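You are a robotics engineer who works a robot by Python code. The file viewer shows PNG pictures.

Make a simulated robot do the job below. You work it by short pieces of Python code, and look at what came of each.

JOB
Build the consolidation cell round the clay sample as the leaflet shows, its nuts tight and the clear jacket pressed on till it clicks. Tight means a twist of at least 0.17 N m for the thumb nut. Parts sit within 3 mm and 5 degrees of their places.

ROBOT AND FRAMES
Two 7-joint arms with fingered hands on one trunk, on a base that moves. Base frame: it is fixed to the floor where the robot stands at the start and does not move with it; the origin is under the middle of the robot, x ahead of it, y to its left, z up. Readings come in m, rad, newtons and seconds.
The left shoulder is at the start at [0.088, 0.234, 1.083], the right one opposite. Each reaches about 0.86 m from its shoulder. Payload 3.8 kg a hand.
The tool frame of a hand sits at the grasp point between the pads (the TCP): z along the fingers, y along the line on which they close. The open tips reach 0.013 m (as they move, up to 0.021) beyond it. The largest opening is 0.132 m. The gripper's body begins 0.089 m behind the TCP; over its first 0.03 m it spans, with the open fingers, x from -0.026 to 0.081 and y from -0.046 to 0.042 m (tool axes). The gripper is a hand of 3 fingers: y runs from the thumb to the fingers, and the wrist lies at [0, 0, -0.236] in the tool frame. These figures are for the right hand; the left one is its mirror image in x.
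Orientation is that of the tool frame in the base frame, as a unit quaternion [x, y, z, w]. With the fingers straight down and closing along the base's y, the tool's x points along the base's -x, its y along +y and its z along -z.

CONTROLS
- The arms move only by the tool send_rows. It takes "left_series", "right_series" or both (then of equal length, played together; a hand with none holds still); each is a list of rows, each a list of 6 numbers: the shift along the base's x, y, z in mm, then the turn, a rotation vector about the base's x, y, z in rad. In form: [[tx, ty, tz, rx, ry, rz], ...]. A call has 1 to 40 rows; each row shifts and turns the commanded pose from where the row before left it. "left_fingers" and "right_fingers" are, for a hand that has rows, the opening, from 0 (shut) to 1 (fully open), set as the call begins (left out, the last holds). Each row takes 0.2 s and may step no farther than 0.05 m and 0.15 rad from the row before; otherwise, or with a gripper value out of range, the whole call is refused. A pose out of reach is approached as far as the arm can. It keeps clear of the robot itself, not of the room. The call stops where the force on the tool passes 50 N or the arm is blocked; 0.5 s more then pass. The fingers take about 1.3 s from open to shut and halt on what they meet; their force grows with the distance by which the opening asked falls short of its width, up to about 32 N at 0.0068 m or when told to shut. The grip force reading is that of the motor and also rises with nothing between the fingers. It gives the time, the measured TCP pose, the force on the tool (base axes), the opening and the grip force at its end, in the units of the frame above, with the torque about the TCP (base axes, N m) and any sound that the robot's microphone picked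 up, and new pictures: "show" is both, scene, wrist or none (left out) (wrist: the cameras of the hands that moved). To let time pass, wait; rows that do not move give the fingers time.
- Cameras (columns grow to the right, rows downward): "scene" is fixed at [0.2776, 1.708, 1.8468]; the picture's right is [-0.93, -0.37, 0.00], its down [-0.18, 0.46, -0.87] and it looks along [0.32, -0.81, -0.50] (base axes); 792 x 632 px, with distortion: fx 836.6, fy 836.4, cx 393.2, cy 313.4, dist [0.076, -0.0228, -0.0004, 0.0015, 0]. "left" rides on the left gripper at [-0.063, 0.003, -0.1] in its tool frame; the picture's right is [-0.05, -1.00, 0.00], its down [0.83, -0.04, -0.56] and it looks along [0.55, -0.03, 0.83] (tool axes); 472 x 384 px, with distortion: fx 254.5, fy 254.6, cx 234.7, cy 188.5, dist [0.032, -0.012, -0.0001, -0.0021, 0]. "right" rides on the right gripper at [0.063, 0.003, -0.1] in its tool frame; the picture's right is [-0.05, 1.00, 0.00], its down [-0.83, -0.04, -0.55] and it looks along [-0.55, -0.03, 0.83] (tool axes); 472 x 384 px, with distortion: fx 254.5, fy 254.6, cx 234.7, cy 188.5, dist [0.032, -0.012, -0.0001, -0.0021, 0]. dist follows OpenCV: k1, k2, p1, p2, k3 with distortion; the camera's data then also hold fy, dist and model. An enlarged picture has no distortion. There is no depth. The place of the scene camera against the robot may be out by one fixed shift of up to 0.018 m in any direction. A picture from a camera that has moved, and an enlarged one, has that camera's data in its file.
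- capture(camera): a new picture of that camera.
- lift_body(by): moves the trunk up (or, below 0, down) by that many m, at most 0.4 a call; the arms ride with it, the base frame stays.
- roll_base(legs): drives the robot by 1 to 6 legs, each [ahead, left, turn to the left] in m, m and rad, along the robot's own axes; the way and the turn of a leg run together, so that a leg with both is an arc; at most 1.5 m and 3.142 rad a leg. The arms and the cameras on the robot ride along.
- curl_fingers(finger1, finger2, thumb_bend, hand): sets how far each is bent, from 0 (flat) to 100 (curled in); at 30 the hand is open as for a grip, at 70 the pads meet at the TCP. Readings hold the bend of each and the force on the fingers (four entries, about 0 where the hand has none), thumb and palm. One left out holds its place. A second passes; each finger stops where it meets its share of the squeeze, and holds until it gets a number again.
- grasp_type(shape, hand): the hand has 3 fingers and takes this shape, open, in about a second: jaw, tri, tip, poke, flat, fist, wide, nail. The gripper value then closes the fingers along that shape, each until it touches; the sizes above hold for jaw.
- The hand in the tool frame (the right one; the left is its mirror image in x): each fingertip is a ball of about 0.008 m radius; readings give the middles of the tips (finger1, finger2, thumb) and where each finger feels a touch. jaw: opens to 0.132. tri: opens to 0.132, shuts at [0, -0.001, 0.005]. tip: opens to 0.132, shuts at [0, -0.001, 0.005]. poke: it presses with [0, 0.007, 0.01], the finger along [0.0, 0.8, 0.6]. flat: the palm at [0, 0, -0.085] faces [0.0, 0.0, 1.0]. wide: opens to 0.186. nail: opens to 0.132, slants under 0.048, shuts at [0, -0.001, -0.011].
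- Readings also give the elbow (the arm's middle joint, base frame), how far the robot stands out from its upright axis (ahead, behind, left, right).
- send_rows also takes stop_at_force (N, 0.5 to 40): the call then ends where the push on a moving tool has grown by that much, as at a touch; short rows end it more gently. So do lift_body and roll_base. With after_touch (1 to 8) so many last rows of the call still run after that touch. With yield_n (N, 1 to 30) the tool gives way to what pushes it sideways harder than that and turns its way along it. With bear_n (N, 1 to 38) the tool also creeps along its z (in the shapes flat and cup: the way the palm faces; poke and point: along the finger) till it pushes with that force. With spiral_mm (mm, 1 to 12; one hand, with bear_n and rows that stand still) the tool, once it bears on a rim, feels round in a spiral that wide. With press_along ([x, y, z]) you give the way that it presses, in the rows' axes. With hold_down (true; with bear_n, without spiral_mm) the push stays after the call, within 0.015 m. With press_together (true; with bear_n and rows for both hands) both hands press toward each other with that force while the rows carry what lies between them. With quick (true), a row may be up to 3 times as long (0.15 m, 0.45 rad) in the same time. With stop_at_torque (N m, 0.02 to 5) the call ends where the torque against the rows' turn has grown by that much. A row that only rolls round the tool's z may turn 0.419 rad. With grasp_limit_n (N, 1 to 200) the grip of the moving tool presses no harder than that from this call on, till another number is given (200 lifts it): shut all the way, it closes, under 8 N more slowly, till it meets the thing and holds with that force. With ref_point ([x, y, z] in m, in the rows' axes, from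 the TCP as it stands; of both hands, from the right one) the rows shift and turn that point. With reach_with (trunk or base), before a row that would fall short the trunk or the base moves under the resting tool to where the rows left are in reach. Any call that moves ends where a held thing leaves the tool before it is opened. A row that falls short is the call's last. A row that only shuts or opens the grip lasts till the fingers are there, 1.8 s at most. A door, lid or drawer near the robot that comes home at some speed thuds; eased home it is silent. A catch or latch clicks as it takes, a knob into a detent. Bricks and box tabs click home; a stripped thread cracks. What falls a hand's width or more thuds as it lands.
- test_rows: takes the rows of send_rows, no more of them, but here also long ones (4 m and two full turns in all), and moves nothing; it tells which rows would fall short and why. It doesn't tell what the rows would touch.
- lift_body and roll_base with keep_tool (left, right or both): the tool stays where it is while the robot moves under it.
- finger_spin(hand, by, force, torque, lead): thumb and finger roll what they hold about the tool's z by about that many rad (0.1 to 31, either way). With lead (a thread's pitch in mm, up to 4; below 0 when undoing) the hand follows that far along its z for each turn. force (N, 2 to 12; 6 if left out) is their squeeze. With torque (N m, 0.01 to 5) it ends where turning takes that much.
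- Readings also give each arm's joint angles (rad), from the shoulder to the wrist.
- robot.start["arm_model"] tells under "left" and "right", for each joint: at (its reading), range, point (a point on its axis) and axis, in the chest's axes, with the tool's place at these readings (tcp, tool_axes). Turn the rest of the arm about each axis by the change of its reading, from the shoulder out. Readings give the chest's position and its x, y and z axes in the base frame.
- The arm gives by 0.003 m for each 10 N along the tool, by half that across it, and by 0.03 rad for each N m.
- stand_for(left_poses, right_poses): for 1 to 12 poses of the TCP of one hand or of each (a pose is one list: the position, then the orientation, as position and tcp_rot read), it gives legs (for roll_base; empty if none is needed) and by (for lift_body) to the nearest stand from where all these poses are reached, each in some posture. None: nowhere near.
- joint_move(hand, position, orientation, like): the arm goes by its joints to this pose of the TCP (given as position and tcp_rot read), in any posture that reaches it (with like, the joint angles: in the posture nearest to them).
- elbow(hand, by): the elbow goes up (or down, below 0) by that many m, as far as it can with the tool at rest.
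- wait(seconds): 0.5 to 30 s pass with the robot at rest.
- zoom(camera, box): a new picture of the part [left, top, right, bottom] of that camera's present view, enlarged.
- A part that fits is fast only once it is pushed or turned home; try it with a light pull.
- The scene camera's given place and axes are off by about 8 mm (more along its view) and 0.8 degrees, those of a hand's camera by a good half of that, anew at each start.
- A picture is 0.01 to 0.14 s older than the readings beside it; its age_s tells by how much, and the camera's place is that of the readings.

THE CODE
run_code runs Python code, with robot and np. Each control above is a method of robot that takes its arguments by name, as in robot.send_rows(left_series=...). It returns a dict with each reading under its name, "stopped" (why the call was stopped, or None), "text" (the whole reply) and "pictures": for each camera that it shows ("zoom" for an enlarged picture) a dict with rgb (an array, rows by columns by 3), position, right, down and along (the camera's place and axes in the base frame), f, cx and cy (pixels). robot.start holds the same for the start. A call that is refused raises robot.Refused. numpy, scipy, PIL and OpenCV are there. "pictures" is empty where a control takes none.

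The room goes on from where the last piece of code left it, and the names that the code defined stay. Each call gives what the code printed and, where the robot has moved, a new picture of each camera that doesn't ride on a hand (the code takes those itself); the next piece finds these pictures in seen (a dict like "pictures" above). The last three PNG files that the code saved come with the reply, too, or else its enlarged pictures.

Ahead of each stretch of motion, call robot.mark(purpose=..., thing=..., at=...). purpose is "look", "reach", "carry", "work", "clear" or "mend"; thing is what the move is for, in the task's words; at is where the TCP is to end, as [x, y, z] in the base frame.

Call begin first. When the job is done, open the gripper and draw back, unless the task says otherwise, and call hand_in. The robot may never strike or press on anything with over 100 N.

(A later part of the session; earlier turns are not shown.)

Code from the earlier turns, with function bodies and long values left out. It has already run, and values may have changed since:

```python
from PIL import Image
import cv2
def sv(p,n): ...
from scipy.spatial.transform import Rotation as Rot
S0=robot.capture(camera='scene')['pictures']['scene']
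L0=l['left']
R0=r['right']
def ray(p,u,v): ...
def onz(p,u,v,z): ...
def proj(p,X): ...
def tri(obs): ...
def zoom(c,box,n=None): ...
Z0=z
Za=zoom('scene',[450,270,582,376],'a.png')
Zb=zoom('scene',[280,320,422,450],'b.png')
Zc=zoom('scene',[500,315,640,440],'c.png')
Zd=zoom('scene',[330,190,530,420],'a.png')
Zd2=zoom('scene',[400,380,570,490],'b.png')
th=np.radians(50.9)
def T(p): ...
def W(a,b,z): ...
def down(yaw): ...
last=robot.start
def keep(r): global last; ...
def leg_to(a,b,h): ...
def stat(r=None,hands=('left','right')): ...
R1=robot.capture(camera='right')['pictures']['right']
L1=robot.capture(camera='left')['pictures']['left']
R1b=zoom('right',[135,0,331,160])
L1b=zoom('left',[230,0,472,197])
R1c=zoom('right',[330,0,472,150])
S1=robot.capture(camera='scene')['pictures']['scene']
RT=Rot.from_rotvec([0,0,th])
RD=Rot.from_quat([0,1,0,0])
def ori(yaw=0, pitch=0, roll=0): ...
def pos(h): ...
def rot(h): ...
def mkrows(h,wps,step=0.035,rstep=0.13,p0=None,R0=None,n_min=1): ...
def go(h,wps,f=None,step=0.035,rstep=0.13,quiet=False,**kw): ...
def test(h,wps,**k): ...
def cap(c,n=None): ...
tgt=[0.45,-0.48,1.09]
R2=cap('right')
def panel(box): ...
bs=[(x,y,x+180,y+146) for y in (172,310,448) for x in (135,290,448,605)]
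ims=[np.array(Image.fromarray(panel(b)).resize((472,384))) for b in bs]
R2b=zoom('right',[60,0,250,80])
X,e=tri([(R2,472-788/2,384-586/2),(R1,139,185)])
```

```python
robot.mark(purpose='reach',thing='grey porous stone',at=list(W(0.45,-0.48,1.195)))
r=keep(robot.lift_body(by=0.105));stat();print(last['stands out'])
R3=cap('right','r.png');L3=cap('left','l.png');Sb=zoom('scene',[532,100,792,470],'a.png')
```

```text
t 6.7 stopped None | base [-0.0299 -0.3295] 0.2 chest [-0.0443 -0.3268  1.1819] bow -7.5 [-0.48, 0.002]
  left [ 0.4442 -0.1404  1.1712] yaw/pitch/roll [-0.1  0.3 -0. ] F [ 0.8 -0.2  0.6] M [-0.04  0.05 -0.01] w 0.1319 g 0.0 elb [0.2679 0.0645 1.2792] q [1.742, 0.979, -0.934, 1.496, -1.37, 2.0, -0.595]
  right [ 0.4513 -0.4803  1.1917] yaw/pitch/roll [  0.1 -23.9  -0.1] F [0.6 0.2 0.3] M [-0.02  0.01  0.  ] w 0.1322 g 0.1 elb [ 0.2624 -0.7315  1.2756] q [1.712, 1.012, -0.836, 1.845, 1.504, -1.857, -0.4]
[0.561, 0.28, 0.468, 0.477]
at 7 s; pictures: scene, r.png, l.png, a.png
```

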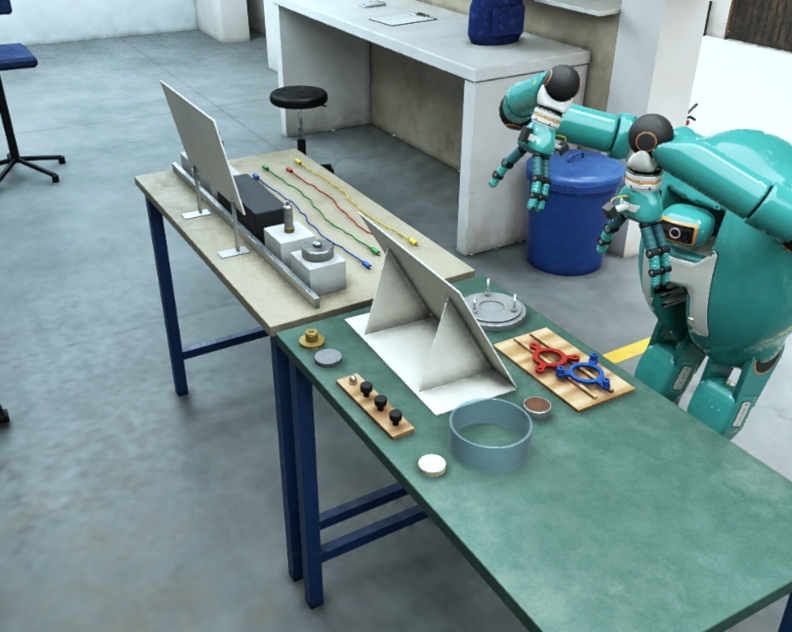

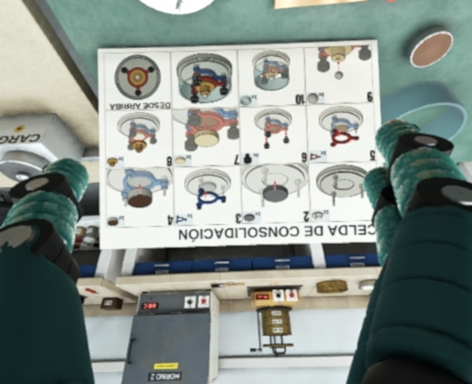

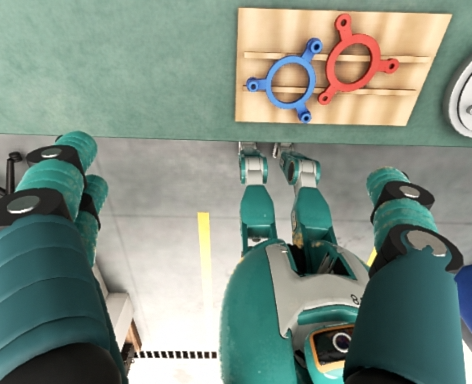

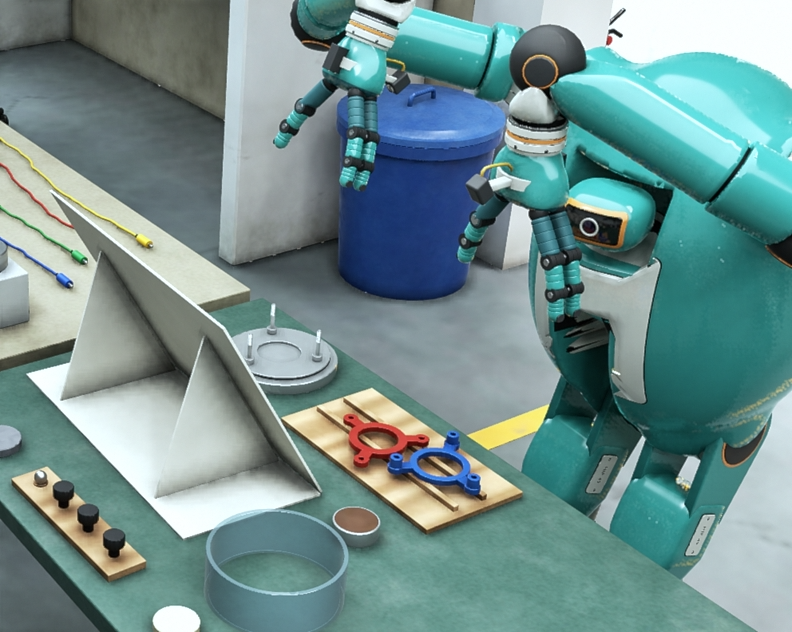

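```python
from scipy.optimize import least_squares
AM=robot.start['arm_model']
def fk(h,q):
    m=AM[h];R=np.eye(3);t=np.zeros(3);pts=[]
    for i in range(7):
        p=np.array(m['point'][i]);ax=np.array(m['axis'][i]);ax=ax/np.linalg.norm(ax)
        pts.append(R@p+t)
        Ri=Rot.from_rotvec(ax*(q[i]-m['at'][i])).as_matrix()
        t=R@(p-Ri@p)+t;R=R@Ri
    return R@np.array(m['tcp'])+t,R@np.array(m['tool_axes']).T,np.array(pts)
def chest_now():
    return T(np.array(last['chest position'])),RT.inv().as_matrix()@np.array(last['chest axes']).T
def chest_at(a,b,phi,x=-0.0144,z=1.182,bow=7.5):
    ph=np.radians(phi)
    return np.array([a+x*np.cos(ph),b+x*np.sin(ph),z]),Rot.from_euler('ZY',[phi,bow],degrees=True).as_matrix()
def fkT(h,q,ch):
    p,R,pts=fk(h,q);return ch[0]+ch[1]@p,ch[1]@R,ch[0]+pts@ch[1].T
for h in ('left','right'):
    p,R,pts=fkT(h,last[h+'_joint angles'],chest_now());print(p,pos(h),pts[[1,3,5]],T(np.array(last[h+'_elbow'])))
# silhouettes of torso
for u,v in [(220,375),(220,330),(222,300),(229,275),(245,255),(275,238)]:
    o,d=ray(L3,u,v);o=T(o);d=T(d)
    print((u,v),[ (o+d*(a-o[0])/d[0]).round(3) for a in (-0.06,0.0,0.05)])
print('belly',T(tri([(L3,341,341),(Sb,589,226)])[0]))
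X,e=tri([(L3,284,335),(Sb,659,260)]);print('plate top',T(X),e)
X,e=tri([(L3,270,246),(Sb,643,402)]);print('plate bot',T(X),e)
X,e=tri([(R3,101,249),(R2,472-773/2,384-116/2),(Zd,199,61)]);print('top right',T(X),e)
for u,v in [(200,248),(300,246),(370,244)]:
    o,d=ray(R3,u,v);o=T(o);d=T(d);print(o+d*(0.724-o[0])/d[0])
```

```text
[ 0.4444 -0.1398  1.1713] [ 0.4442 -0.1404  1.1712] [[-0.0014 -0.091   1.1992]
 [ 0.2703  0.0661  1.2786]
 [ 0.445  -0.1395  1.4076]] [0.2679 0.0645 1.2792]
[ 0.4517 -0.4793  1.1899] [ 0.4513 -0.4803  1.1917] [[-0.0017 -0.5629  1.1987]
 [ 0.2636 -0.7319  1.2754]
 [ 0.3563 -0.4793  1.4061]] [ 0.2624 -0.7315  1.2756]
(220, 375) [array([-0.06 , -0.139,  1.062]), array([ 0.   , -0.139,  1.084]), array([ 0.05 , -0.139,  1.102])]
(220, 330) [array([-0.06 , -0.135,  0.979]), array([ 0.   , -0.135,  1.01 ]), array([ 0.05 , -0.135,  1.036])]
(222, 300) [array([-0.06 , -0.136,  0.909]), array([ 0.   , -0.136,  0.947]), array([ 0.05 , -0.136,  0.979])]
(229, 275) [array([-0.06 , -0.151,  0.837]), array([ 0.   , -0.15 ,  0.883]), array([ 0.05 , -0.148,  0.921])]
(245, 255) [array([-0.06 , -0.196,  0.767]), array([ 0.  , -0.19,  0.82]), array([ 0.05 , -0.185,  0.865])]
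(275, 238) [array([-0.06 , -0.293,  0.694]), array([ 0.   , -0.276,  0.755]), array([ 0.05 , -0.263,  0.806])]
belly [ 0.1482 -0.3006  1.0894]
plate top [ 0.0774 -0.2406  1.0491] [np.float64(0.0051584287601816985), np.float64(0.00515842876018166)]
plate bot [ 0.0323 -0.2521  0.8133] [np.float64(0.0025204950825700686), np.float64(0.002520495082570056)]
top right [ 0.7232 -0.6872  1.1187] [np.float64(0.006890062569867647), np.float64(0.004414201408910353), np.float64(0.010037981232915567)]
[ 0.724  -0.5426  1.1272]
[ 0.724  -0.3934  1.1292]
[ 0.724  -0.2918  1.1292]
at 7 s; pictures: none, as the robot has not moved
```

```python
def RmT(yaw=0,pitch=0,roll=0): return (Rot.from_euler('ZYX',[yaw,pitch,roll],degrees=True)*RD).as_matrix()
def segdist(p,q,a,b,n=25):
    s=np.linspace(0,1,n)[:,None];P=p+(q-p)*s
    t=np.clip((P-a)@(b-a)/((b-a)@(b-a)),0,1)[:,None]
    return np.min(np.linalg.norm(P-(a+t*(b-a)),axis=1))
LT0=np.array([0.725,-0.69,1.12]);LT1=np.array([0.727,-0.26,1.12])
def clear(pts):
    return min(segdist(pts[3],pts[5],LT0,LT1),segdist(pts[1],pts[3],LT0,LT1))
def ik(h,ch,p,Rm,q0,ez=None,w=0.02):
    lo,hi=np.array(AM[h]['range']).T
    def f(q):
        P,R,pts=fkT(h,q,ch)
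        e=list(P-p)+list(0.3*Rot.from_matrix(R@Rm.T).as_rotvec())
        e+= [w*(pts[3][2]-ez)] if ez is not None else list(0.001*(q-q0))
        return e
    s=least_squares(f,np.clip(q0,lo+1e-3,hi-1e-3),bounds=(lo,hi))
    P,R,pts=fkT(h,s.x,ch)
    return s.x,np.linalg.norm(s.fun[:6]),pts
qr=np.array(last['right_joint angles']);ql=np.array(last['left_joint angles'])
for (a,b,phi) in [(0.22,-0.45,30),(0.2,-0.45,45),(0.2,-0.55,45),(0.18,-0.5,60)]:
    ch=chest_at(a,b,phi)
    for yaw in (0,45):
      for ez in (1.15,1.25,1.4):
        q,e,pts=ik('right',ch,np.array([0.873,-0.55,0.853]),RmT(yaw),qr,ez)
        print(a,b,phi,yaw,ez,'err %.4f clr %.3f'%(e,clear(pts)),q.round(2),pts[3].round(3),pts[1].round(3))
    q,e,pts=ik('right',ch,np.array([0.79,-0.55,1.17]),RmT(0),qr);print('over',e,q.round(2))
```

```text
0.22 -0.45 30 0 1.15 err 0.0000 clr 0.013 [ 1.14  1.18 -1.12  1.3   1.52 -1.37 -0.7 ] [ 0.664 -0.755  1.15 ] [ 0.362 -0.645  1.188]
0.22 -0.45 30 0 1.25 err 0.0000 clr 0.069 [ 1.7   1.16 -2.12  1.3   2.07 -0.95 -0.8 ] [ 0.675 -0.707  1.25 ] [ 0.363 -0.64   1.199]
0.22 -0.45 30 0 1.4 err 0.0000 clr 0.082 [ 1.91  1.01 -2.57  1.29  2.48 -0.78 -1.  ] [ 0.674 -0.657  1.286] [ 0.362 -0.639  1.203]
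0.22 -0.45 30 45 1.15 err 0.0000 clr 0.013 [ 1.14  1.18 -1.12  1.3   1.52 -1.37 -1.48] [ 0.664 -0.755  1.15 ] [ 0.362 -0.645  1.188]
0.22 -0.45 30 45 1.25 err 0.0000 clr 0.070 [ 1.7   1.16 -2.12  1.3   2.07 -0.95 -1.58] [ 0.675 -0.707  1.25 ] [ 0.363 -0.64   1.199]
0.22 -0.45 30 45 1.4 err 0.0000 clr 0.082 [ 1.91  1.01 -2.57  1.29  2.48 -0.78 -1.78] [ 0.674 -0.657  1.286] [ 0.362 -0.639  1.203]
over 2.2197865813068057e-06 [ 1.58  1.4  -0.88  1.55  1.79 -2.01 -0.46]
0.2 -0.45 45 0 1.15 err 0.0000 clr 0.015 [ 0.57  1.46 -0.61  1.46  1.51 -1.37 -0.67] [ 0.668 -0.759  1.15 ] [ 0.383 -0.609  1.181]
0.2 -0.45 45 0 1.25 err 0.0000 clr 0.072 [ 1.5   1.58 -1.94  1.47  1.92 -0.97 -0.74] [ 0.684 -0.717  1.25 ] [ 0.388 -0.598  1.195]
0.2 -0.45 45 0 1.4 err 0.0000 clr 0.088 [ 1.9   1.45 -2.57  1.46  2.23 -0.77 -0.88] [ 0.688 -0.672  1.29 ] [ 0.386 -0.596  1.202]
0.2 -0.45 45 45 1.15 err 0.0000 clr 0.015 [ 0.57  1.46 -0.61  1.46  1.51 -1.37 -1.46] [ 0.668 -0.759  1.15 ] [ 0.383 -0.609  1.181]
0.2 -0.45 45 45 1.25 err 0.0000 clr 0.072 [ 1.5   1.58 -1.94  1.47  1.92 -0.97 -1.52] [ 0.684 -0.717  1.25 ] [ 0.388 -0.598  1.195]
0.2 -0.45 45 45 1.4 err 0.0000 clr 0.088 [ 1.9   1.45 -2.57  1.46  2.23 -0.77 -1.67] [ 0.688 -0.672  1.29 ] [ 0.386 -0.596  1.202]
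over 4.609317906064236e-06 [ 1.51  1.86 -0.98  1.69  1.93 -1.9  -0.5 ]
0.2 -0.55 45 0 1.15 err 0.0000 clr 0.037 [ 0.96  1.31 -0.97  1.36  1.52 -1.37 -0.54] [ 0.698 -0.785  1.15 ] [ 0.386 -0.704  1.185]
0.2 -0.55 45 0 1.25 err 0.0000 clr 0.080 [ 1.64  1.34 -2.07  1.36  2.01 -0.96 -0.63] [ 0.704 -0.737  1.25 ] [ 0.387 -0.697  1.197]
0.2 -0.55 45 0 1.4 err 0.0000 clr 0.091 [ 1.9   1.19 -2.57  1.35  2.39 -0.77 -0.81] [ 0.698 -0.689  1.288] [ 0.386 -0.696  1.202]
0.2 -0.55 45 45 1.15 err 0.0000 clr 0.037 [ 0.96  1.31 -0.97  1.36  1.52 -1.37 -1.33] [ 0.698 -0.785  1.15 ] [ 0.386 -0.704  1.185]
0.2 -0.55 45 45 1.25 err 0.0000 clr 0.080 [ 1.64  1.34 -2.07  1.36  2.01 -0.96 -1.41] [ 0.704 -0.737  1.25 ] [ 0.387 -0.697  1.197]
0.2 -0.55 45 45 1.4 err 0.0000 clr 0.091 [ 1.9   1.19 -2.57  1.35  2.39 -0.77 -1.6 ] [ 0.698 -0.689  1.288] [ 0.386 -0.696  1.202]
over 2.2946991408248827e-06 [ 1.5   1.54 -0.84  1.58  1.81 -2.   -0.29]
0.18 -0.5 60 0 1.15 err 0.0000 clr 0.021 [-0.1   1.49  0.04  1.5   1.51 -1.37 -0.63] [ 0.678 -0.768  1.15 ] [ 0.392 -0.619  1.18 ]
0.18 -0.5 60 0 1.25 err 0.0000 clr 0.075 [ 0.67  1.84 -1.17  1.54  1.92 -0.97 -0.69] [ 0.691 -0.725  1.25 ] [ 0.399 -0.605  1.182]
0.18 -0.5 60 0 1.4 err 0.0000 clr 0.087 [ 1.91  1.78 -2.57  1.52  2.06 -0.82 -0.78] [ 0.695 -0.694  1.282] [ 0.397 -0.593  1.203]
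0.18 -0.5 60 45 1.15 err 0.0000 clr 0.021 [-0.1   1.49  0.04  1.5   1.51 -1.37 -1.42] [ 0.678 -0.768  1.15 ] [ 0.392 -0.619  1.18 ]
0.18 -0.5 60 45 1.25 err 0.0000 clr 0.075 [ 0.67  1.84 -1.17  1.54  1.92 -0.97 -1.48] [ 0.691 -0.725  1.25 ] [ 0.399 -0.605  1.182]
0.18 -0.5 60 45 1.4 err 0.0000 clr 0.087 [ 1.91  1.78 -2.57  1.52  2.06 -0.82 -1.56] [ 0.695 -0.694  1.282] [ 0.397 -0.593  1.203]
over 5.4365540691817435e-06 [ 1.63  2.14 -1.19  1.74  1.96 -1.88 -0.48]
at 7 s; pictures: none, as the robot has not moved
```

```python
print('legs',T(onz(R0,257,110,0)),T(onz(R0,242,129,0)),T(onz(S0,315,607,0)),T(onz(S0,296,581,0)))
print('ankles',T(onz(L3,253,165,0.1)),T(onz(L3,305,168,0.1)),T(onz(L3,276,150,0.02)))
print('L0 foot',onz(L0,297,145,0.02),onz(L0,312,178,0.1),onz(L0,282,165,0.03))
print('knee',T(tri([(L3,257,205),(Sb,548,462)])[0]),T(tri([(L3,311,210),(Sb,640,525)])[0]))
tg=dict(grey=(0.873,-0.55,0.853),cap=(0.87,-0.64,0.865),ball=(0.872,-0.431,0.865),n1=(0.867,-0.38,0.875),white=(0.862,-0.135,0.853),base=(0.448,-0.538,0.88))
for (a,b,phi) in [(0.2,-0.33,-45),(0.2,-0.42,-45),(0.2,-0.47,-45),(0.19,-0.42,-60),(0.18,-0.44,-75),(0.22,-0.45,-30)]:
    ch=chest_at(a,b,phi);print(a,b,phi,'legdist %.3f'%np.hypot(0.39-a,-0.70-b))
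    for n,p in tg.items():
        o=[]
        for ez in (1.2,1.25,1.4):
            q,e,pts=ik('left',ch,np.array(p),RmT(phi),ql,ez);o.append('e%.3f c%.3f z%.2f'%(e,clear(pts),pts[3][2]))
        print('  ',n,o,q.round(2))
```

```text
legs [ 0.378 -0.667  0.   ] [ 0.3766 -0.7795  0.    ] [ 0.9069 -0.6344  0.    ] [ 0.916  -0.7433  0.    ]
ankles [-0.126  -0.2645  0.1   ] [-0.1296 -0.5389  0.1   ] [-0.0719 -0.3882  0.02  ]
L0 foot [ 0.0375 -0.1409  0.02  ] [-0.0975 -0.2246  0.1   ] [-0.0704 -0.0829  0.03  ]
knee [ 0.1971 -0.2175  0.8073] [-0.2903 -0.514   0.312 ]
0.2 -0.33 -45 legdist 0.416
   grey ['e0.000 c0.025 z1.18', 'e0.000 c0.025 z1.18', 'e0.000 c0.026 z1.18'] [ 1.66  0.53 -2.57  0.44 -0.3   1.17 -1.64]
   cap ['e0.039 c0.007 z1.15', 'e0.039 c0.007 z1.15', 'e0.039 c0.007 z1.15'] [ 1.55  0.41 -1.53  0.19 -1.33  1.32 -1.5 ]
   ball ['e0.000 c0.060 z1.20', 'e0.000 c0.082 z1.25', 'e0.000 c0.087 z1.28'] [ 1.89  0.93 -2.57  1.14 -0.55  0.86 -1.58]
   n1 ['e0.000 c0.067 z1.20', 'e0.000 c0.085 z1.25', 'e0.000 c0.097 z1.30'] [ 1.95  1.09 -2.57  1.31 -0.69  0.82 -1.55]
   white ['e0.000 c0.181 z1.20', 'e0.000 c0.178 z1.25', 'e0.000 c0.174 z1.29'] [ 1.91  1.7  -2.57  1.51 -1.04  0.8  -1.77]
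   base ['e0.000 c0.101 z1.20', 'e0.000 c0.150 z1.25', 'e0.000 c0.278 z1.40'] [ 2.55  0.1  -2.55  2.04 -0.    0.24 -0.97]
0.2 -0.42 -45 legdist 0.338
   grey ['e0.000 c0.056 z1.20', 'e0.000 c0.074 z1.25', 'e0.000 c0.074 z1.26'] [ 1.84  0.83 -2.57  1.02 -0.48  0.89 -1.6 ]
   cap ['e0.000 c0.041 z1.20', 'e0.000 c0.041 z1.20', 'e0.000 c0.042 z1.20'] [ 1.72  0.56 -2.57  0.53 -0.32  1.15 -1.62]
   ball ['e0.000 c0.058 z1.20', 'e0.000 c0.082 z1.25', 'e0.000 c0.095 z1.29'] [ 1.93  1.17 -2.57  1.35 -0.75  0.79 -1.58]
   n1 ['e0.000 c0.058 z1.20', 'e0.000 c0.081 z1.25', 'e0.000 c0.098 z1.30'] [ 1.97  1.34 -2.57  1.46 -0.88  0.81 -1.56]
   white ['e0.000 c0.168 z1.20', 'e0.000 c0.163 z1.25', 'e0.000 c0.158 z1.28'] [ 1.86  1.85 -2.57  1.42 -1.01  0.84 -2.01]
   base ['e0.000 c0.088 z1.20', 'e0.000 c0.136 z1.25', 'e0.000 c0.266 z1.40'] [ 2.41  0.42 -2.43  2.37 -1.7   0.32  0.56]
0.2 -0.47 -45 legdist 0.298
   grey ['e0.000 c0.057 z1.20', 'e0.000 c0.079 z1.25', 'e0.000 c0.084 z1.27'] [ 1.87  0.97 -2.57  1.18 -0.58  0.82 -1.59]
   cap ['e0.000 c0.055 z1.20', 'e0.000 c0.070 z1.25', 'e0.000 c0.070 z1.25'] [ 1.82  0.73 -2.57  0.88 -0.41  0.97 -1.59]
   ball ['e0.000 c0.054 z1.20', 'e0.000 c0.079 z1.25', 'e0.000 c0.095 z1.30'] [ 1.93  1.31 -2.57  1.42 -0.84  0.79 -1.6 ]
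   n1 ['e0.000 c0.051 z1.20', 'e0.000 c0.076 z1.25', 'e0.000 c0.095 z1.30'] [ 1.98  1.47 -2.57  1.5  -0.97  0.82 -1.6 ]
   white ['e0.000 c0.156 z1.20', 'e0.000 c0.149 z1.25', 'e0.000 c0.144 z1.27'] [ 1.8   1.89 -2.57  1.34 -0.92  0.85 -2.18]
   base ['e0.006 c0.141 z1.00', 'e0.006 c0.141 z1.00', 'e0.006 c0.141 z1.00'] [ 0.83  0.71 -0.89  2.51 -1.99  2.01  0.12]
0.19 -0.42 -60 legdist 0.344
   grey ['e0.000 c0.067 z1.20', 'e0.000 c0.088 z1.25', 'e0.000 c0.095 z1.28'] [ 1.86  1.28 -2.57  1.31 -0.74  0.79 -1.72]
   cap ['e0.000 c0.066 z1.20', 'e0.000 c0.084 z1.25', 'e0.000 c0.085 z1.26'] [ 1.82  1.03 -2.57  1.04 -0.53  0.91 -1.75]
   ball ['e0.000 c0.060 z1.20', 'e0.000 c0.086 z1.25', 'e0.000 c0.099 z1.29'] [ 1.95  1.66 -2.57  1.54 -1.06  0.83 -1.7 ]
   n1 ['e0.000 c0.058 z1.20', 'e0.000 c0.081 z1.25', 'e0.000 c0.093 z1.28'] [ 2.03  1.86 -2.57  1.61 -1.22  0.92 -1.71]
   white ['e0.000 c0.156 z1.20', 'e0.000 c0.153 z1.25', 'e0.000 c0.131 z1.32'] [-0.36  2.13 -1.01  1.48 -0.02  0.61 -2.94]
   base ['e0.011 c0.131 z1.00', 'e0.011 c0.131 z1.00', 'e0.011 c0.131 z1.00'] [ 0.72  0.81 -0.75  2.51 -1.97  2.01 -0.04]
0.18 -0.44 -75 legdist 0.334
   grey ['e0.000 c0.066 z1.20', 'e0.000 c0.089 z1.25', 'e0.000 c0.098 z1.28'] [ 1.9   1.83 -2.57  1.5  -1.08  0.83 -1.88]
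   cap ['e0.000 c0.073 z1.20', 'e0.000 c0.094 z1.25', 'e0.000 c0.101 z1.28'] [ 1.87  1.56 -2.57  1.35 -0.86  0.84 -1.88]
   ball ['e0.000 c0.050 z1.20', 'e0.000 c0.078 z1.25', 'e0.000 c0.106 z1.34'] [-0.6   2.3  -0.67  1.62 -0.01  0.55 -2.74]
   n1 ['e0.000 c0.046 z1.20', 'e0.000 c0.072 z1.25', 'e0.000 c0.108 z1.35'] [-0.34  2.27 -0.99  1.68 -0.01  0.54 -2.86]
   white ['e0.001 c0.125 z1.26', 'e0.001 c0.125 z1.26', 'e0.001 c0.125 z1.26'] [ 1.65  2.57 -2.57  1.28 -0.95  0.9  -2.88]
   base ['e0.068 c0.134 z0.99', 'e0.068 c0.134 z0.99', 'e0.068 c0.133 z0.99'] [ 0.37  0.93 -0.44  2.51 -1.93  2.01 -0.35]
0.22 -0.45 -30 legdist 0.302
   grey ['e0.000 c0.043 z1.20', 'e0.000 c0.051 z1.22', 'e0.000 c0.052 z1.22'] [ 1.82  0.5  -2.57  0.76 -0.35  1.01 -1.44]
   cap ['e0.015 c0.007 z1.15', 'e0.015 c0.007 z1.15', 'e0.015 c0.008 z1.15'] [ 1.59  0.27 -1.6   0.19 -1.28  1.36 -1.35]
   ball ['e0.000 c0.051 z1.20', 'e0.000 c0.075 z1.25', 'e0.000 c0.084 z1.28'] [ 1.93  0.83 -2.57  1.18 -0.55  0.83 -1.46]
   n1 ['e0.000 c0.051 z1.20', 'e0.000 c0.075 z1.25', 'e0.000 c0.091 z1.30'] [ 1.97  0.97 -2.57  1.31 -0.66  0.81 -1.46]
   white ['e0.000 c0.164 z1.20', 'e0.000 c0.158 z1.25', 'e0.000 c0.151 z1.28'] [ 1.84  1.46 -2.57  1.31 -0.79  0.81 -1.86]
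   base ['e0.000 c0.097 z1.20', 'e0.000 c0.145 z1.25', 'e0.000 c0.270 z1.40'] [ 2.47  0.26 -2.31  2.3  -1.52  0.3   0.57]
at 7 s; pictures: none, as the robot has not moved
```

```python
from scipy.ndimage import map_coordinates, gaussian_filter
CAL={'left':np.zeros(6),'right':np.zeros(6),'scene':np.zeros(6)}
RTm=RT.as_matrix()
class V:
    def __init__(s,p,cam):
        s.p=p;s.cam=cam;s.rgb=p['rgb'];s.o=RTm.T@np.array(p['position'],float)
        M=RTm.T@np.array([p['right'],p['down'],p['along']],float).T
        u,_,vt=np.linalg.svd(M);s.R=u@vt
        s.f=p['f'];s.fy=p.get('fy',p['f']);s.cx=p['cx'];s.cy=p['cy'];s.d=np.array(p.get('dist',[0]*5),float)
        s.g=None;s.dp=np.zeros(6)
    def pose(s,c=None):
        c=(CAL[s.cam] if c is None else c)+s.dp
        return s.o+s.R@c[:3],s.R@Rot.from_rotvec(c[3:]).as_matrix()
    def proj(s,X,c=None):
        o,R=s.pose(c);Q=(np.atleast_2d(X)-o)@R;x=Q[:,0]/Q[:,2];y=Q[:,1]/Q[:,2]
        k1,k2,p1,p2,k3=s.d;r2=x*x+y*y;k=1+k1*r2+k2*r2*r2
        return np.c_[s.f*(x*k+2*p1*x*y+p2*(r2+2*x*x))+s.cx,s.fy*(y*k+p1*(r2+2*y*y)+2*p2*x*y)+s.cy]
    def ray(s,u,v,c=None):
        o,R=s.pose(c)
        x=cv2.undistortPoints(np.array([[[u,v]]],float),np.array([[s.f,0,s.cx],[0,s.fy,s.cy],[0,0,1.]]),s.d).ravel()
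        w=R@np.array([x[0],x[1],1]);return o,w/np.linalg.norm(w)
    def onz(s,u,v,z):
        o,d=s.ray(u,v);return o+d*(z-o[2])/d[2]
def vz(cam,box,n=None): return V(zoom(cam,[int(round(x)) for x in box],n),cam)
def vc(cam,n=None): return V(cap(cam,n),cam)
def vat(cam,X,rad,n=None,full=None):
    f=full or vc(cam);u,v=f.proj(np.array(X))[0];o,R=f.pose();dz=((np.array(X)-o)@R)[2]
    Hh,Ww=f.rgb.shape[:2];hh=max(rad*f.f/dz,Hh/12);ww=hh*Ww/Hh
    hh=min(hh,Hh/2);ww=min(ww,Ww/2)
    u=np.clip(u,ww,Ww-ww);v=np.clip(v,hh,Hh-hh)
    return vz(cam,[u-ww,v-hh,u+ww,v+hh],n)
def circ(c,r,t): return np.c_[c[0]+r*np.cos(t),c[1]+r*np.sin(t),c[2]+0*t]
def draw(v,circles=(),pts=(),n=None,sc=2,px=()):
    im=cv2.resize(v.rgb,None,fx=sc,fy=sc,interpolation=cv2.INTER_CUBIC).copy()
    for c in circles:
        for u in v.proj(circ(c[:3],c[3],np.linspace(0,2*np.pi,72,endpoint=False))):
            if np.all(np.abs(u)<5000): cv2.circle(im,tuple(int(round((x+.5)*sc-.5)) for x in u),1,(255,0,255),-1)
    for u in [v.proj(np.array(p))[0] for p in pts]+list(px):
        if np.all(np.abs(u)<5000): cv2.drawMarker(im,tuple(int(round((x+.5)*sc-.5)) for x in u),(255,255,0),cv2.MARKER_CROSS,7,1)
    if n: Image.fromarray(im).save(n)
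    return im
def tri2(obs):
    A_=np.zeros((3,3));b=np.zeros(3);rs=[v.ray(x,y) for v,x,y in obs]
    for o,d in rs:
        M=np.eye(3)-np.outer(d,d);A_+=M;b+=M@o
    X=np.linalg.solve(A_,b);return X,np.array([np.linalg.norm(np.cross(X-o,d)) for o,d in rs])
vS=vc('scene')
SZ={n:vat('scene',p,0.05,full=vS) for n,p in dict(base=(0.448,-0.538,0.87),rings=(0.445,-0.26,0.86),sample=(0.592,-0.177,0.85),jacket=(0.743,-0.124,0.87),white=(0.862,-0.135,0.85),grey=(0.872,-0.59,0.85),nuts=(0.866,-0.35,0.86)).items()}
vL3=V(L3,'left');vL3b=vz('left',[230,0,410,146]);vL3c=vz('left',[373,60,472,141])
vR3b=vz('right',[380,10,472,85])
draw(vL3b,n='a.png');draw(V(L1b,'left'),n='b.png');draw(SZ['rings'],n='c.png',sc=1)
print([vL3.onz(u,v,0.84) for u,v in [(5,134),(200,140),(400,146)]],[V(L1,'left').onz(u,v,0.84) for u,v in [(5,165),(200,169),(460,176)]])
```

```text
[array([0.3119, 0.2554, 0.84  ]), array([ 0.3203, -0.0836,  0.84  ]), array([ 0.3272, -0.4472,  0.84  ])] [array([0.3091, 0.1831, 0.84  ]), array([ 0.3178, -0.095 ,  0.84  ]), array([ 0.3258, -0.4822,  0.84  ])]
at 7 s; pictures: a.png, b.png, c.png
```

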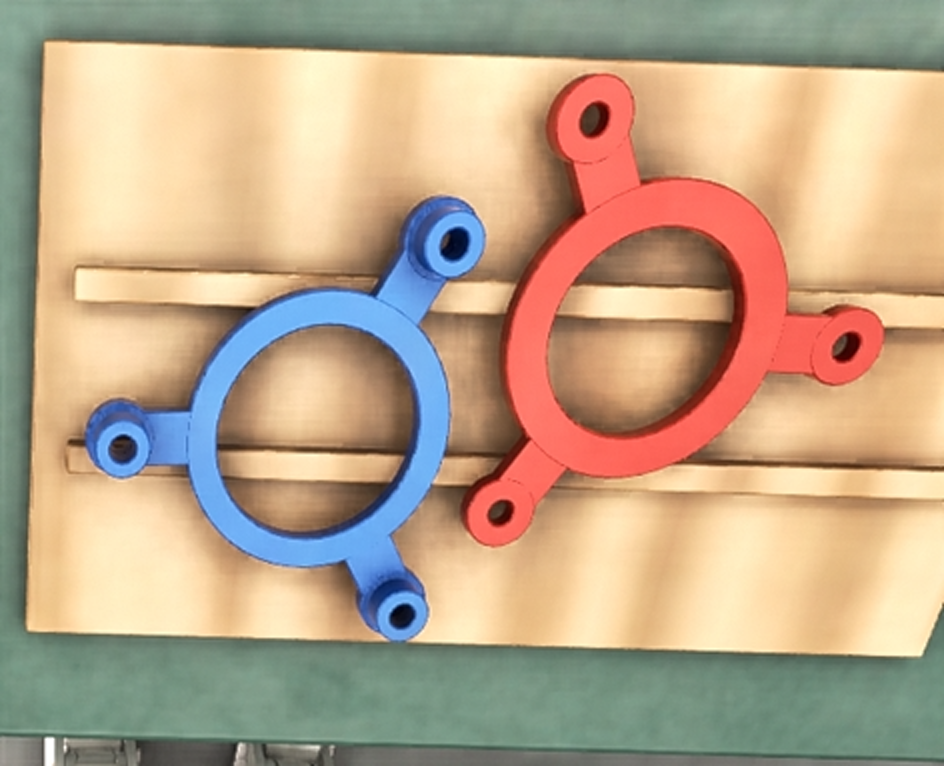

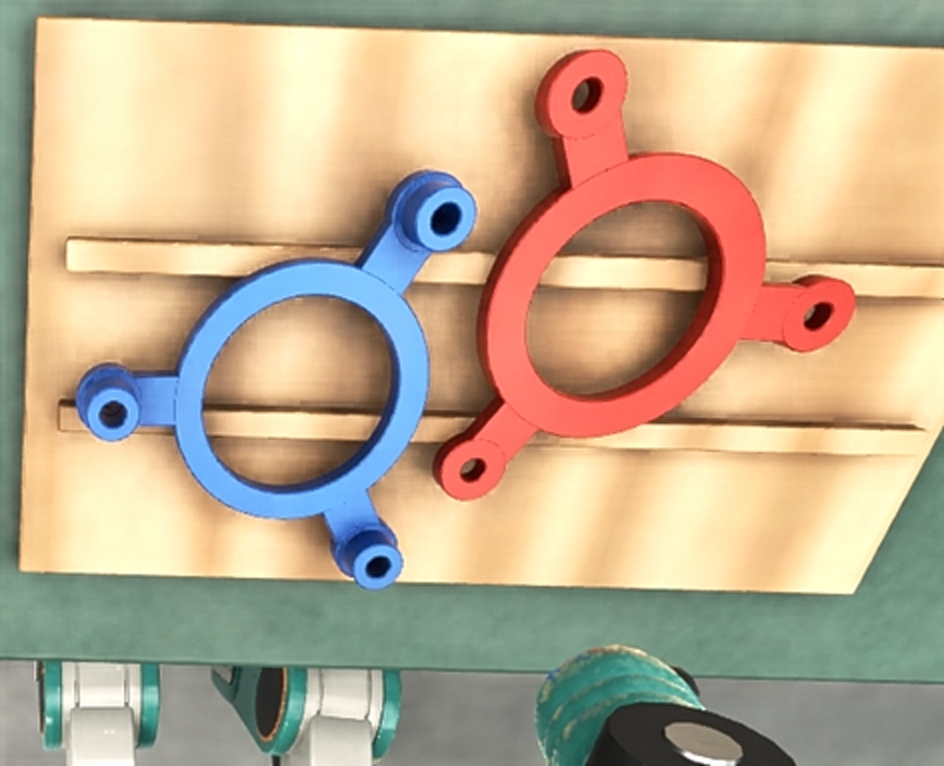

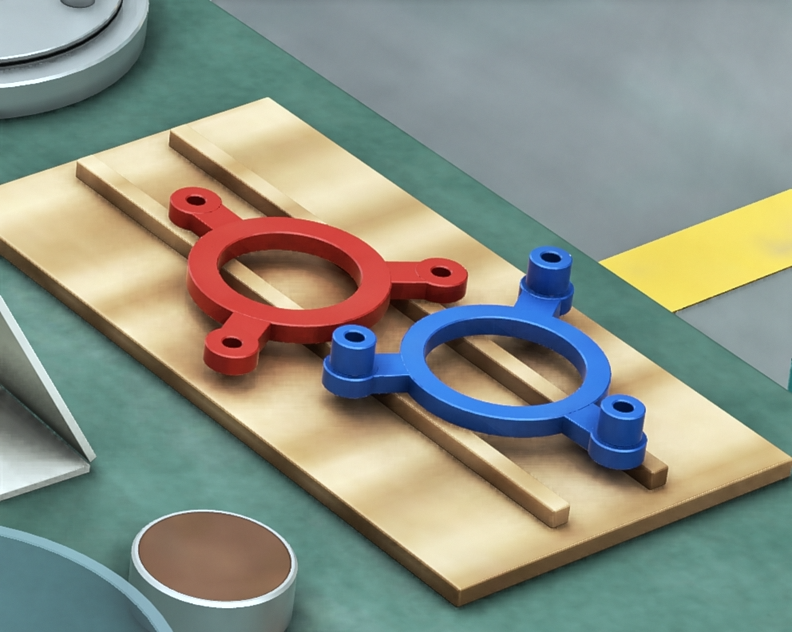

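```python
vL1b=V(L1b,'left');vL0=V(L0,'left');vL1=V(L1,'left');vR1=V(R1,'right');vR1b=V(R1b,'right');vR2=V(R2,'right');vR3=V(R3,'right');vR2b=V(R2b,'right');vR1c=V(R1c,'right')
vZa=V(Za,'scene');vZb=V(Zb,'scene');vZc=V(Zc,'scene');vZd=V(Zd,'scene');vZ0=V(Z0,'scene');vR0=V(R0,'right')
h2=lambda u,v:(u/2-.25,v/2-.25)
OBS={}
def add(v,d,two=False):
    for k,p in d.items(): OBS.setdefault(k,[]).append((v,)+(h2(*p) if two else tuple(p)))
add(vL3b,dict(bF=(455,242),bL=(124,448),bN=(402,615),rF=(594,119),rR=(846,346),rN=(500,511),cFL=(45,41),cNL=(27,631),cNR=(922,656)),True)
add(vL1b,dict(bF=(446,217),bL=(112,412),bN=(378,566),rF=(587,94),rR=(817,314),rN=(472,467),cFL=(37,17),cNL=(20,571),cNR=(854,592)),True)
add(SZ['rings'],dict(bF=(354,337),bL=(623,406),bN=(551,258),rF=(231,342),rR=(195,200),rN=(440,271),cFL=(458,589),cNR=(268,97)))
add(vZc,dict(cNL=(722,371),cFR=(10,151)))
add(vL0,dict(bF=(204,68),bL=(198,152),bN=(273,126),rF=(202,18),rN=(270,89),cFL=(130,113),cNL=(225,181)))
add(vL3,dict(cFR=(452,14)))
add(vR1b,dict(sR=(92,191),sL=(346,148),sF=(250,371)))
add(vZa,dict(sR=(234,51),sL=(392,143),sF=(153,156)))
draw(vR2b,n='a.png');draw(vR1c,n='b.png');draw(vR3,n='c.png')
```

```text
at 7 s; pictures: a.png, b.png, c.png
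```

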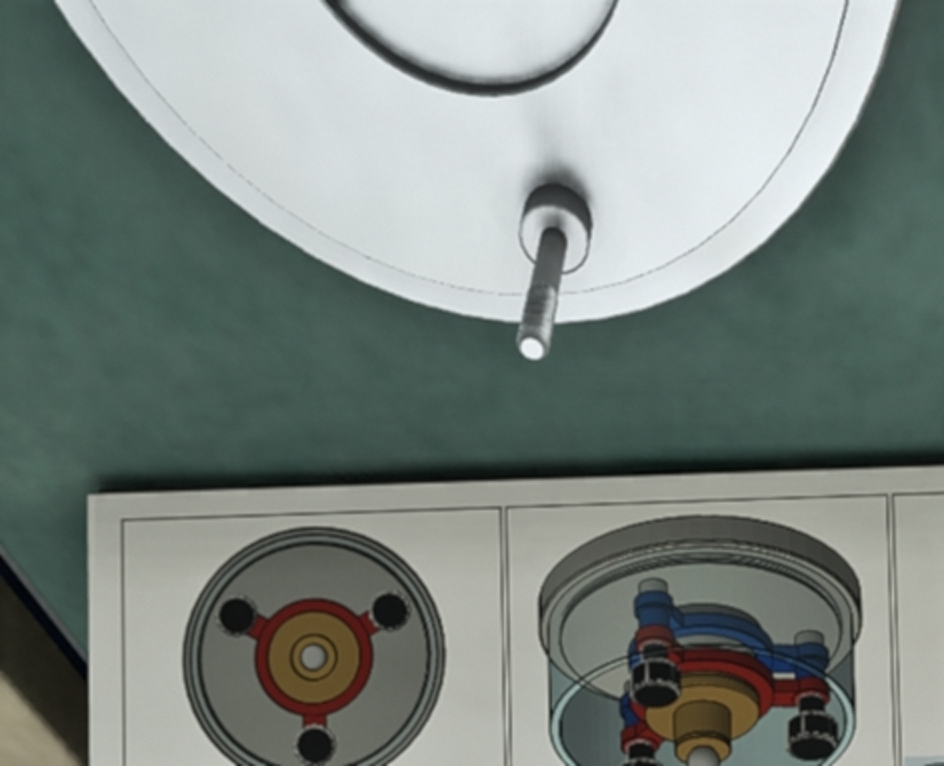

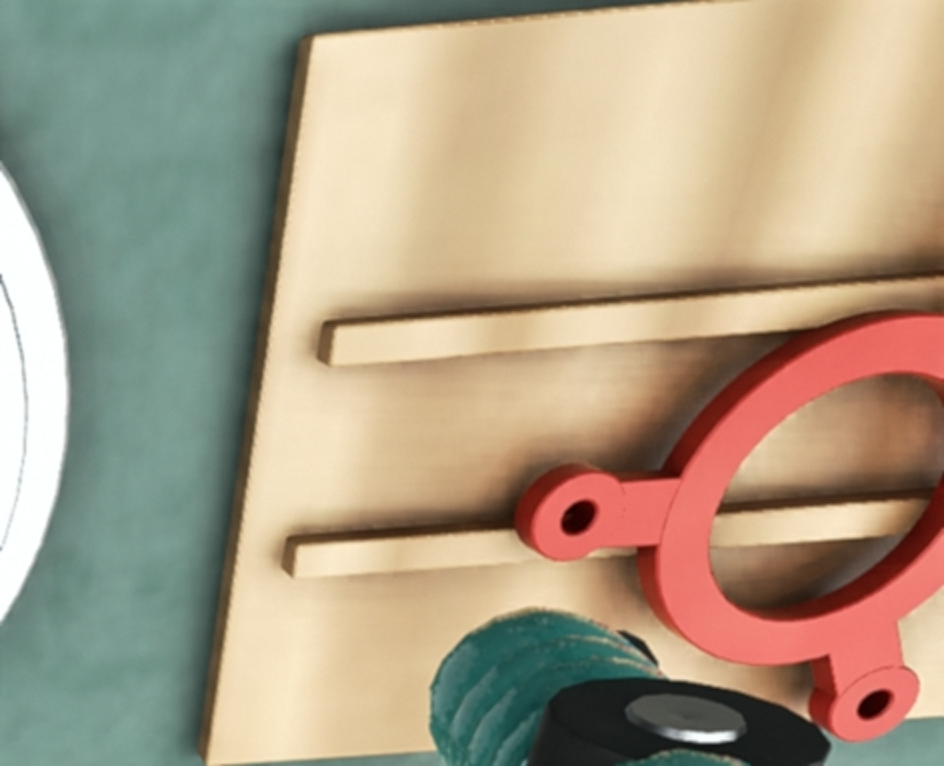

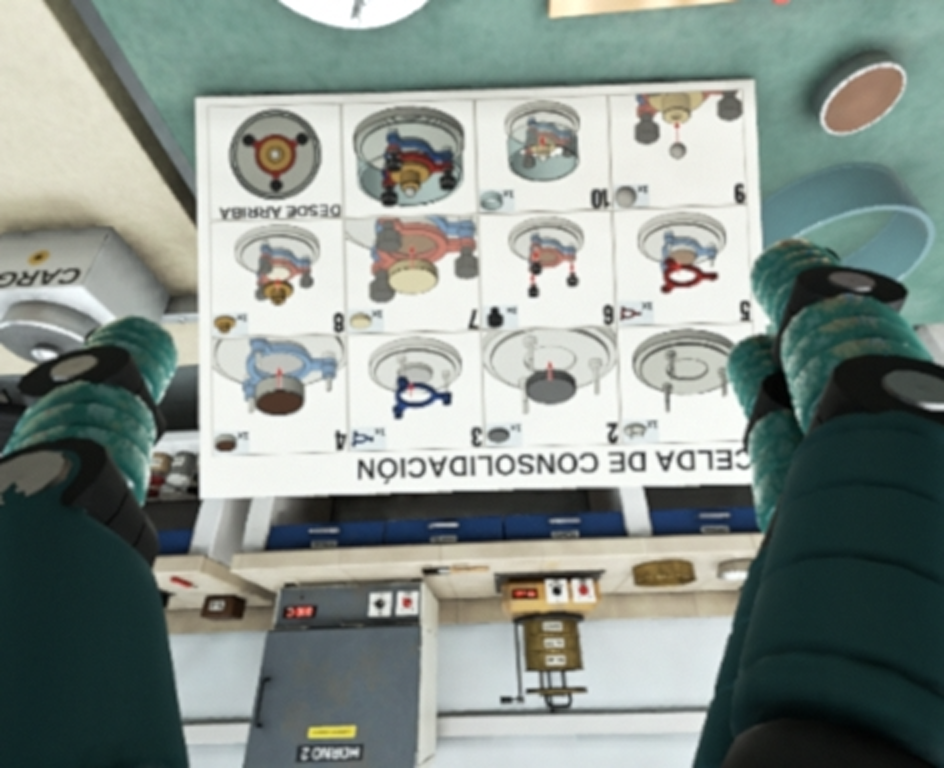

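```python
add(vR2b,dict(sF=(532,349),lBR=(88,494)),True)
add(vR1c,dict(rR=(578,517),rF=(874,704),cNR=(314,36),cFR=(210,763)),True)
add(vR3,dict(lBR=(196,98),lBL=(754,80),lTR=(201,498),cFR=(551,17),smp=(863,98)),True)
add(vR2,dict(lTR=(472-773/2-.75,384-116/2-.75),lBL=(472-140/2-.75,384-606/2-.75),cFR=(472-376/2-.75,384-668/2-.75)))
add(vR1,dict(lBR=(139,185)))
add(vZd,dict(lTR=(202,59)))
add(vZc,dict(smp=(231.5,451),lBL=(131,369)))
add(vL0,dict(smp=(79.5,35.5)))
def BA(verbose=True):
    ks=[k for k in OBS if len(OBS[k])>1]
    X0=np.array([tri2(OBS[k])[0] for k in ks]);cams=['left','right','scene']
    sig={'left':[.003]*3+[.005]*3,'right':[.003]*3+[.005]*3,'scene':[.012]*3+[.009]*3}
    def f(x):
        C={c:x[6*i:6*i+6] for i,c in enumerate(cams)};X=x[18:].reshape(-1,3);e=[]
        for k,P in zip(ks,X):
            for v,u,w in OBS[k]:
                s=v.f*(0.002 if v.cam!='scene' else 0.0003)
                e+=list((v.proj(P,C[v.cam])[0]-[u,w])/s)
        for c in cams: e+=list(C[c]/sig[c])
        return np.array(e)
    s=least_squares(f,np.r_[CAL['left'],CAL['right'],CAL['scene'],X0.ravel()],loss='soft_l1',x_scale=0.001)
    for i,c in enumerate(cams): CAL[c]=s.x[6*i:6*i+6]
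    PT=dict(zip(ks,s.x[18:].reshape(-1,3)))
    if verbose:
        print(CAL,np.sqrt(np.mean(s.fun**2)))
        for k in ks: print(k,PT[k],(tri2(OBS[k])[1]*1000).round(1))
    return PT
PT=BA()
zt=PT['cFL'][2]-0.008
print([vL3.onz(u,v,zt) for u,v in [(5,134),(200,140),(400,146)]],SZ['rings'].onz(213,0,zt),SZ['rings'].onz(600,261,zt))
for a_,b_ in ['FL','LN','NF']: print(np.linalg.norm(PT['b'+a_]-PT['b'+b_]))
for a_,b_ in ['FR','RN','NF']: print(np.linalg.norm(PT['r'+a_]-PT['r'+b_]))
for a_,b_ in ['FR','RL','LF']: print(np.linalg.norm(PT['s'+a_]-PT['s'+b_]))
```

```text
{'left': array([-0.0004, -0.0026, -0.0061, -0.0037, -0.0053,  0.0008]), 'right': array([ 0.0006,  0.0025,  0.0024,  0.0008, -0.0038,  0.0048]), 'scene': array([-0.0153, -0.0031, -0.0027,  0.0054,  0.0075, -0.009 ])} 0.911157773089496
bF [ 0.4831 -0.2435  0.8909] [0.2 0.1 0.2 0.2]
bL [ 0.4306 -0.1647  0.8918] [0.3 0.5 0.7 0.9]
bN [ 0.3882 -0.2494  0.8918] [0.6 0.3 0.2 0.6]
rF [ 0.5107 -0.2746  0.8795] [0.3 0.4 0.3 0.3 0.5]
rR [ 0.4634 -0.3566  0.8794] [0.1 0.2 0.3 0.1]
rN [ 0.4168 -0.2739  0.8811] [0.3 0.1 0.2 0.3]
cFL [ 0.5196 -0.1388  0.8626] [0.5 0.2 0.6 1.2]
cNL [ 0.3683 -0.1417  0.8627] [0.2 0.5 0.2 0.4]
cNR [ 0.3744 -0.424   0.8638] [0.4 0.3 0.3 0.4]
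cFR [ 0.5258 -0.4208  0.8621] [0.1 0.1 0.4 1.  1.2]
sR [ 0.4188 -0.5973  0.9226] [0.2 0.2]
sL [ 0.4097 -0.5027  0.923 ] [0.3 0.3]
sF [ 0.497  -0.5417  0.9213] [0.4 0.5 0.3]
lBR [ 0.5705 -0.6917  0.8538] [0.3 0.7 0.8]
lBL [ 0.5786 -0.2613  0.86  ] [1.  0.8 0.5]
lTR [ 0.7222 -0.6879  1.1231] [3.2 2.6 0.9]
smp [ 0.5917 -0.1801  0.875 ] [0.5 0.  0.5]
[array([0.3211, 0.2502, 0.8546]), array([ 0.3288, -0.082 ,  0.8546]), array([ 0.3347, -0.4362,  0.8546])] [ 0.3346 -0.508   0.8546] [ 0.3299 -0.2817  0.8546]
0.09472095889033946
0.0947186563546282
0.095058115694418
0.09464690819481422
0.09493363049111238
0.09396770197968003
0.09600764681004105
0.09505641318429552
0.09568985174476032
at 7 s; pictures: none, as the robot has not moved
```

```python
def edges(v,c,r,arc=(0,360),k=5,n=60,sig=0.8,mask=None,thr=4,pol=None):
    if v.g is None: v.g=np.stack([gaussian_filter(v.rgb[...,i].astype(float),sig) for i in range(3)],-1)
    t=np.radians(np.linspace(arc[0],arc[1],n,endpoint=False))
    P=v.proj(circ(c,r,t));P2=v.proj(circ(c,r,t+1e-3));tg=P2-P;tg/=np.linalg.norm(tg,axis=1)[:,None]
    N=np.c_[tg[:,1],-tg[:,0]];Po=v.proj(circ(c,r*1.01,t));N*=np.sign(np.sum(N*(Po-P),1))[:,None]
    s=np.arange(-k,k+.01,0.25);out=[];Hh,Ww=v.rgb.shape[:2]
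    for ti,p,nn,tt in zip(t,P,N,tg):
        if not(k+1<p[0]<Ww-k-2 and k+1<p[1]<Hh-k-2): continue
        if mask is not None and not mask(p): continue
        prof=0
        for o in (-1,0,1):
            xy=p+s[:,None]*nn+o*tt
            prof=prof+np.stack([map_coordinates(v.g[...,i],[xy[:,1],xy[:,0]],order=1) for i in range(3)],-1)/3
        d=(prof[4:]-prof[:-4])
        g=np.linalg.norm(d,axis=1) if pol is None else d@np.array(pol,float)
        g=gaussian_filter(g,1.0);i=np.argmax(g)
        if g[i]<thr or i==0 or i==len(g)-1: continue
        de=0.5*(g[i-1]-g[i+1])/(g[i-1]-2*g[i]+g[i+1]-1e-9)
        out.append((ti,p+(s[i+2]+de*0.25)*nn,nn))
    return out
def cres(v,c,r,E,cal=None):
    if not E: return np.zeros(0)
    t=np.array([e[0] for e in E]);return np.sum((v.proj(circ(c,r,t),cal)-np.array([e[1] for e in E]))*np.array([e[2] for e in E]),1)
def fit(model,x0,ks=(8,4,2.5,2),prior=None,show=None):
    # model(x)-> list of (view,centre,r,kwargs)
    x=np.array(x0,float)
    for k in ks:
        Es=[edges(v,np.array(c),r,k=k,**kw) for v,c,r,kw in model(x)]
        def f(y):
            e=[cres(v,np.array(c),r,E) for (v,c,r,kw),E in zip(model(y),Es)]
            if prior: e.append(np.array(prior(y)))
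            return np.concatenate(e)
        s=least_squares(f,x,loss='cauchy',f_scale=max(0.4,k/5),x_scale=0.001);x=s.x
    print('fit',x.round(5),'med px %.2f'%np.median(np.abs(s.fun)),'n',[len(E) for E in Es])
    if show:
        vs=[]
        for m in model(x):
            if m[0] not in vs: vs.append(m[0])
        ims=[]
        for v in vs:
            sc=1 if v.cam=='scene' else 2
            ims.append(draw(v,[list(c)+[r] for vv,c,r,kw in model(x) if vv is v],sc=sc,px=[]))
        Hh=max(i.shape[0] for i in ims)
        Image.fromarray(np.hstack([np.pad(i,((0,Hh-i.shape[0]),(0,0),(0,0))) for i in ims])).save(show)
    return x
def near(v,c,w=80):
    d=v.pose()[0]-np.array(c);a=np.degrees(np.arctan2(d[1],d[0]));return (a-w,a+w)
zt=0.854
def cyl(v,u,w,r,h,show=None,z0=None):
    z0=zt if z0 is None else z0
    c=v.onz(u,w,z0+h)
    return fit(lambda x:[(v,(x[0],x[1],z0+x[3]),x[2],{}),(v,(x[0],x[1],z0),x[2],dict(arc=near(v,c)))],[c[0],c[1],r,h],show=show)
vZd2=V(Zd2,'scene')
G=cyl(vZb,285,176,0.029,0.01,'a.png')
Wh=cyl(vZd2,150,448,0.025,0.011)
Sm=cyl(vZd2,639,175,0.027,0.02)
Jk=cyl(vZd2,424,260,0.075,0.06,'b.png')
Cp=cyl(vZb,206,97,0.028,0.006)
draw(vZd2,[[Wh[0],Wh[1],zt+Wh[3],Wh[2]],[Wh[0],Wh[1],zt,Wh[2]],[Sm[0],Sm[1],zt+Sm[3],Sm[2]],[Sm[0],Sm[1],zt,Sm[2]]],n='c.png',sc=1)
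print('leg',vR0.onz(257,110,0))
```

```text
fit [ 0.8725 -0.5511  0.0301  0.0099] med px 0.17 n [59, 46]
fit [ 0.8615 -0.1376  0.025   0.01  ] med px 0.14 n [60, 53]
fit [ 0.5914 -0.1802  0.0252  0.0207] med px 0.16 n [60, 29]
fit [ 0.7364 -0.1369  0.0766  0.0582] med px 0.33 n [51, 25]
fit [ 0.8728 -0.6353  0.0286  0.0066] med px 0.16 n [51, 50]
leg [ 0.3778 -0.6705  0.    ]
at 7 s; pictures: a.png, b.png, c.png
```

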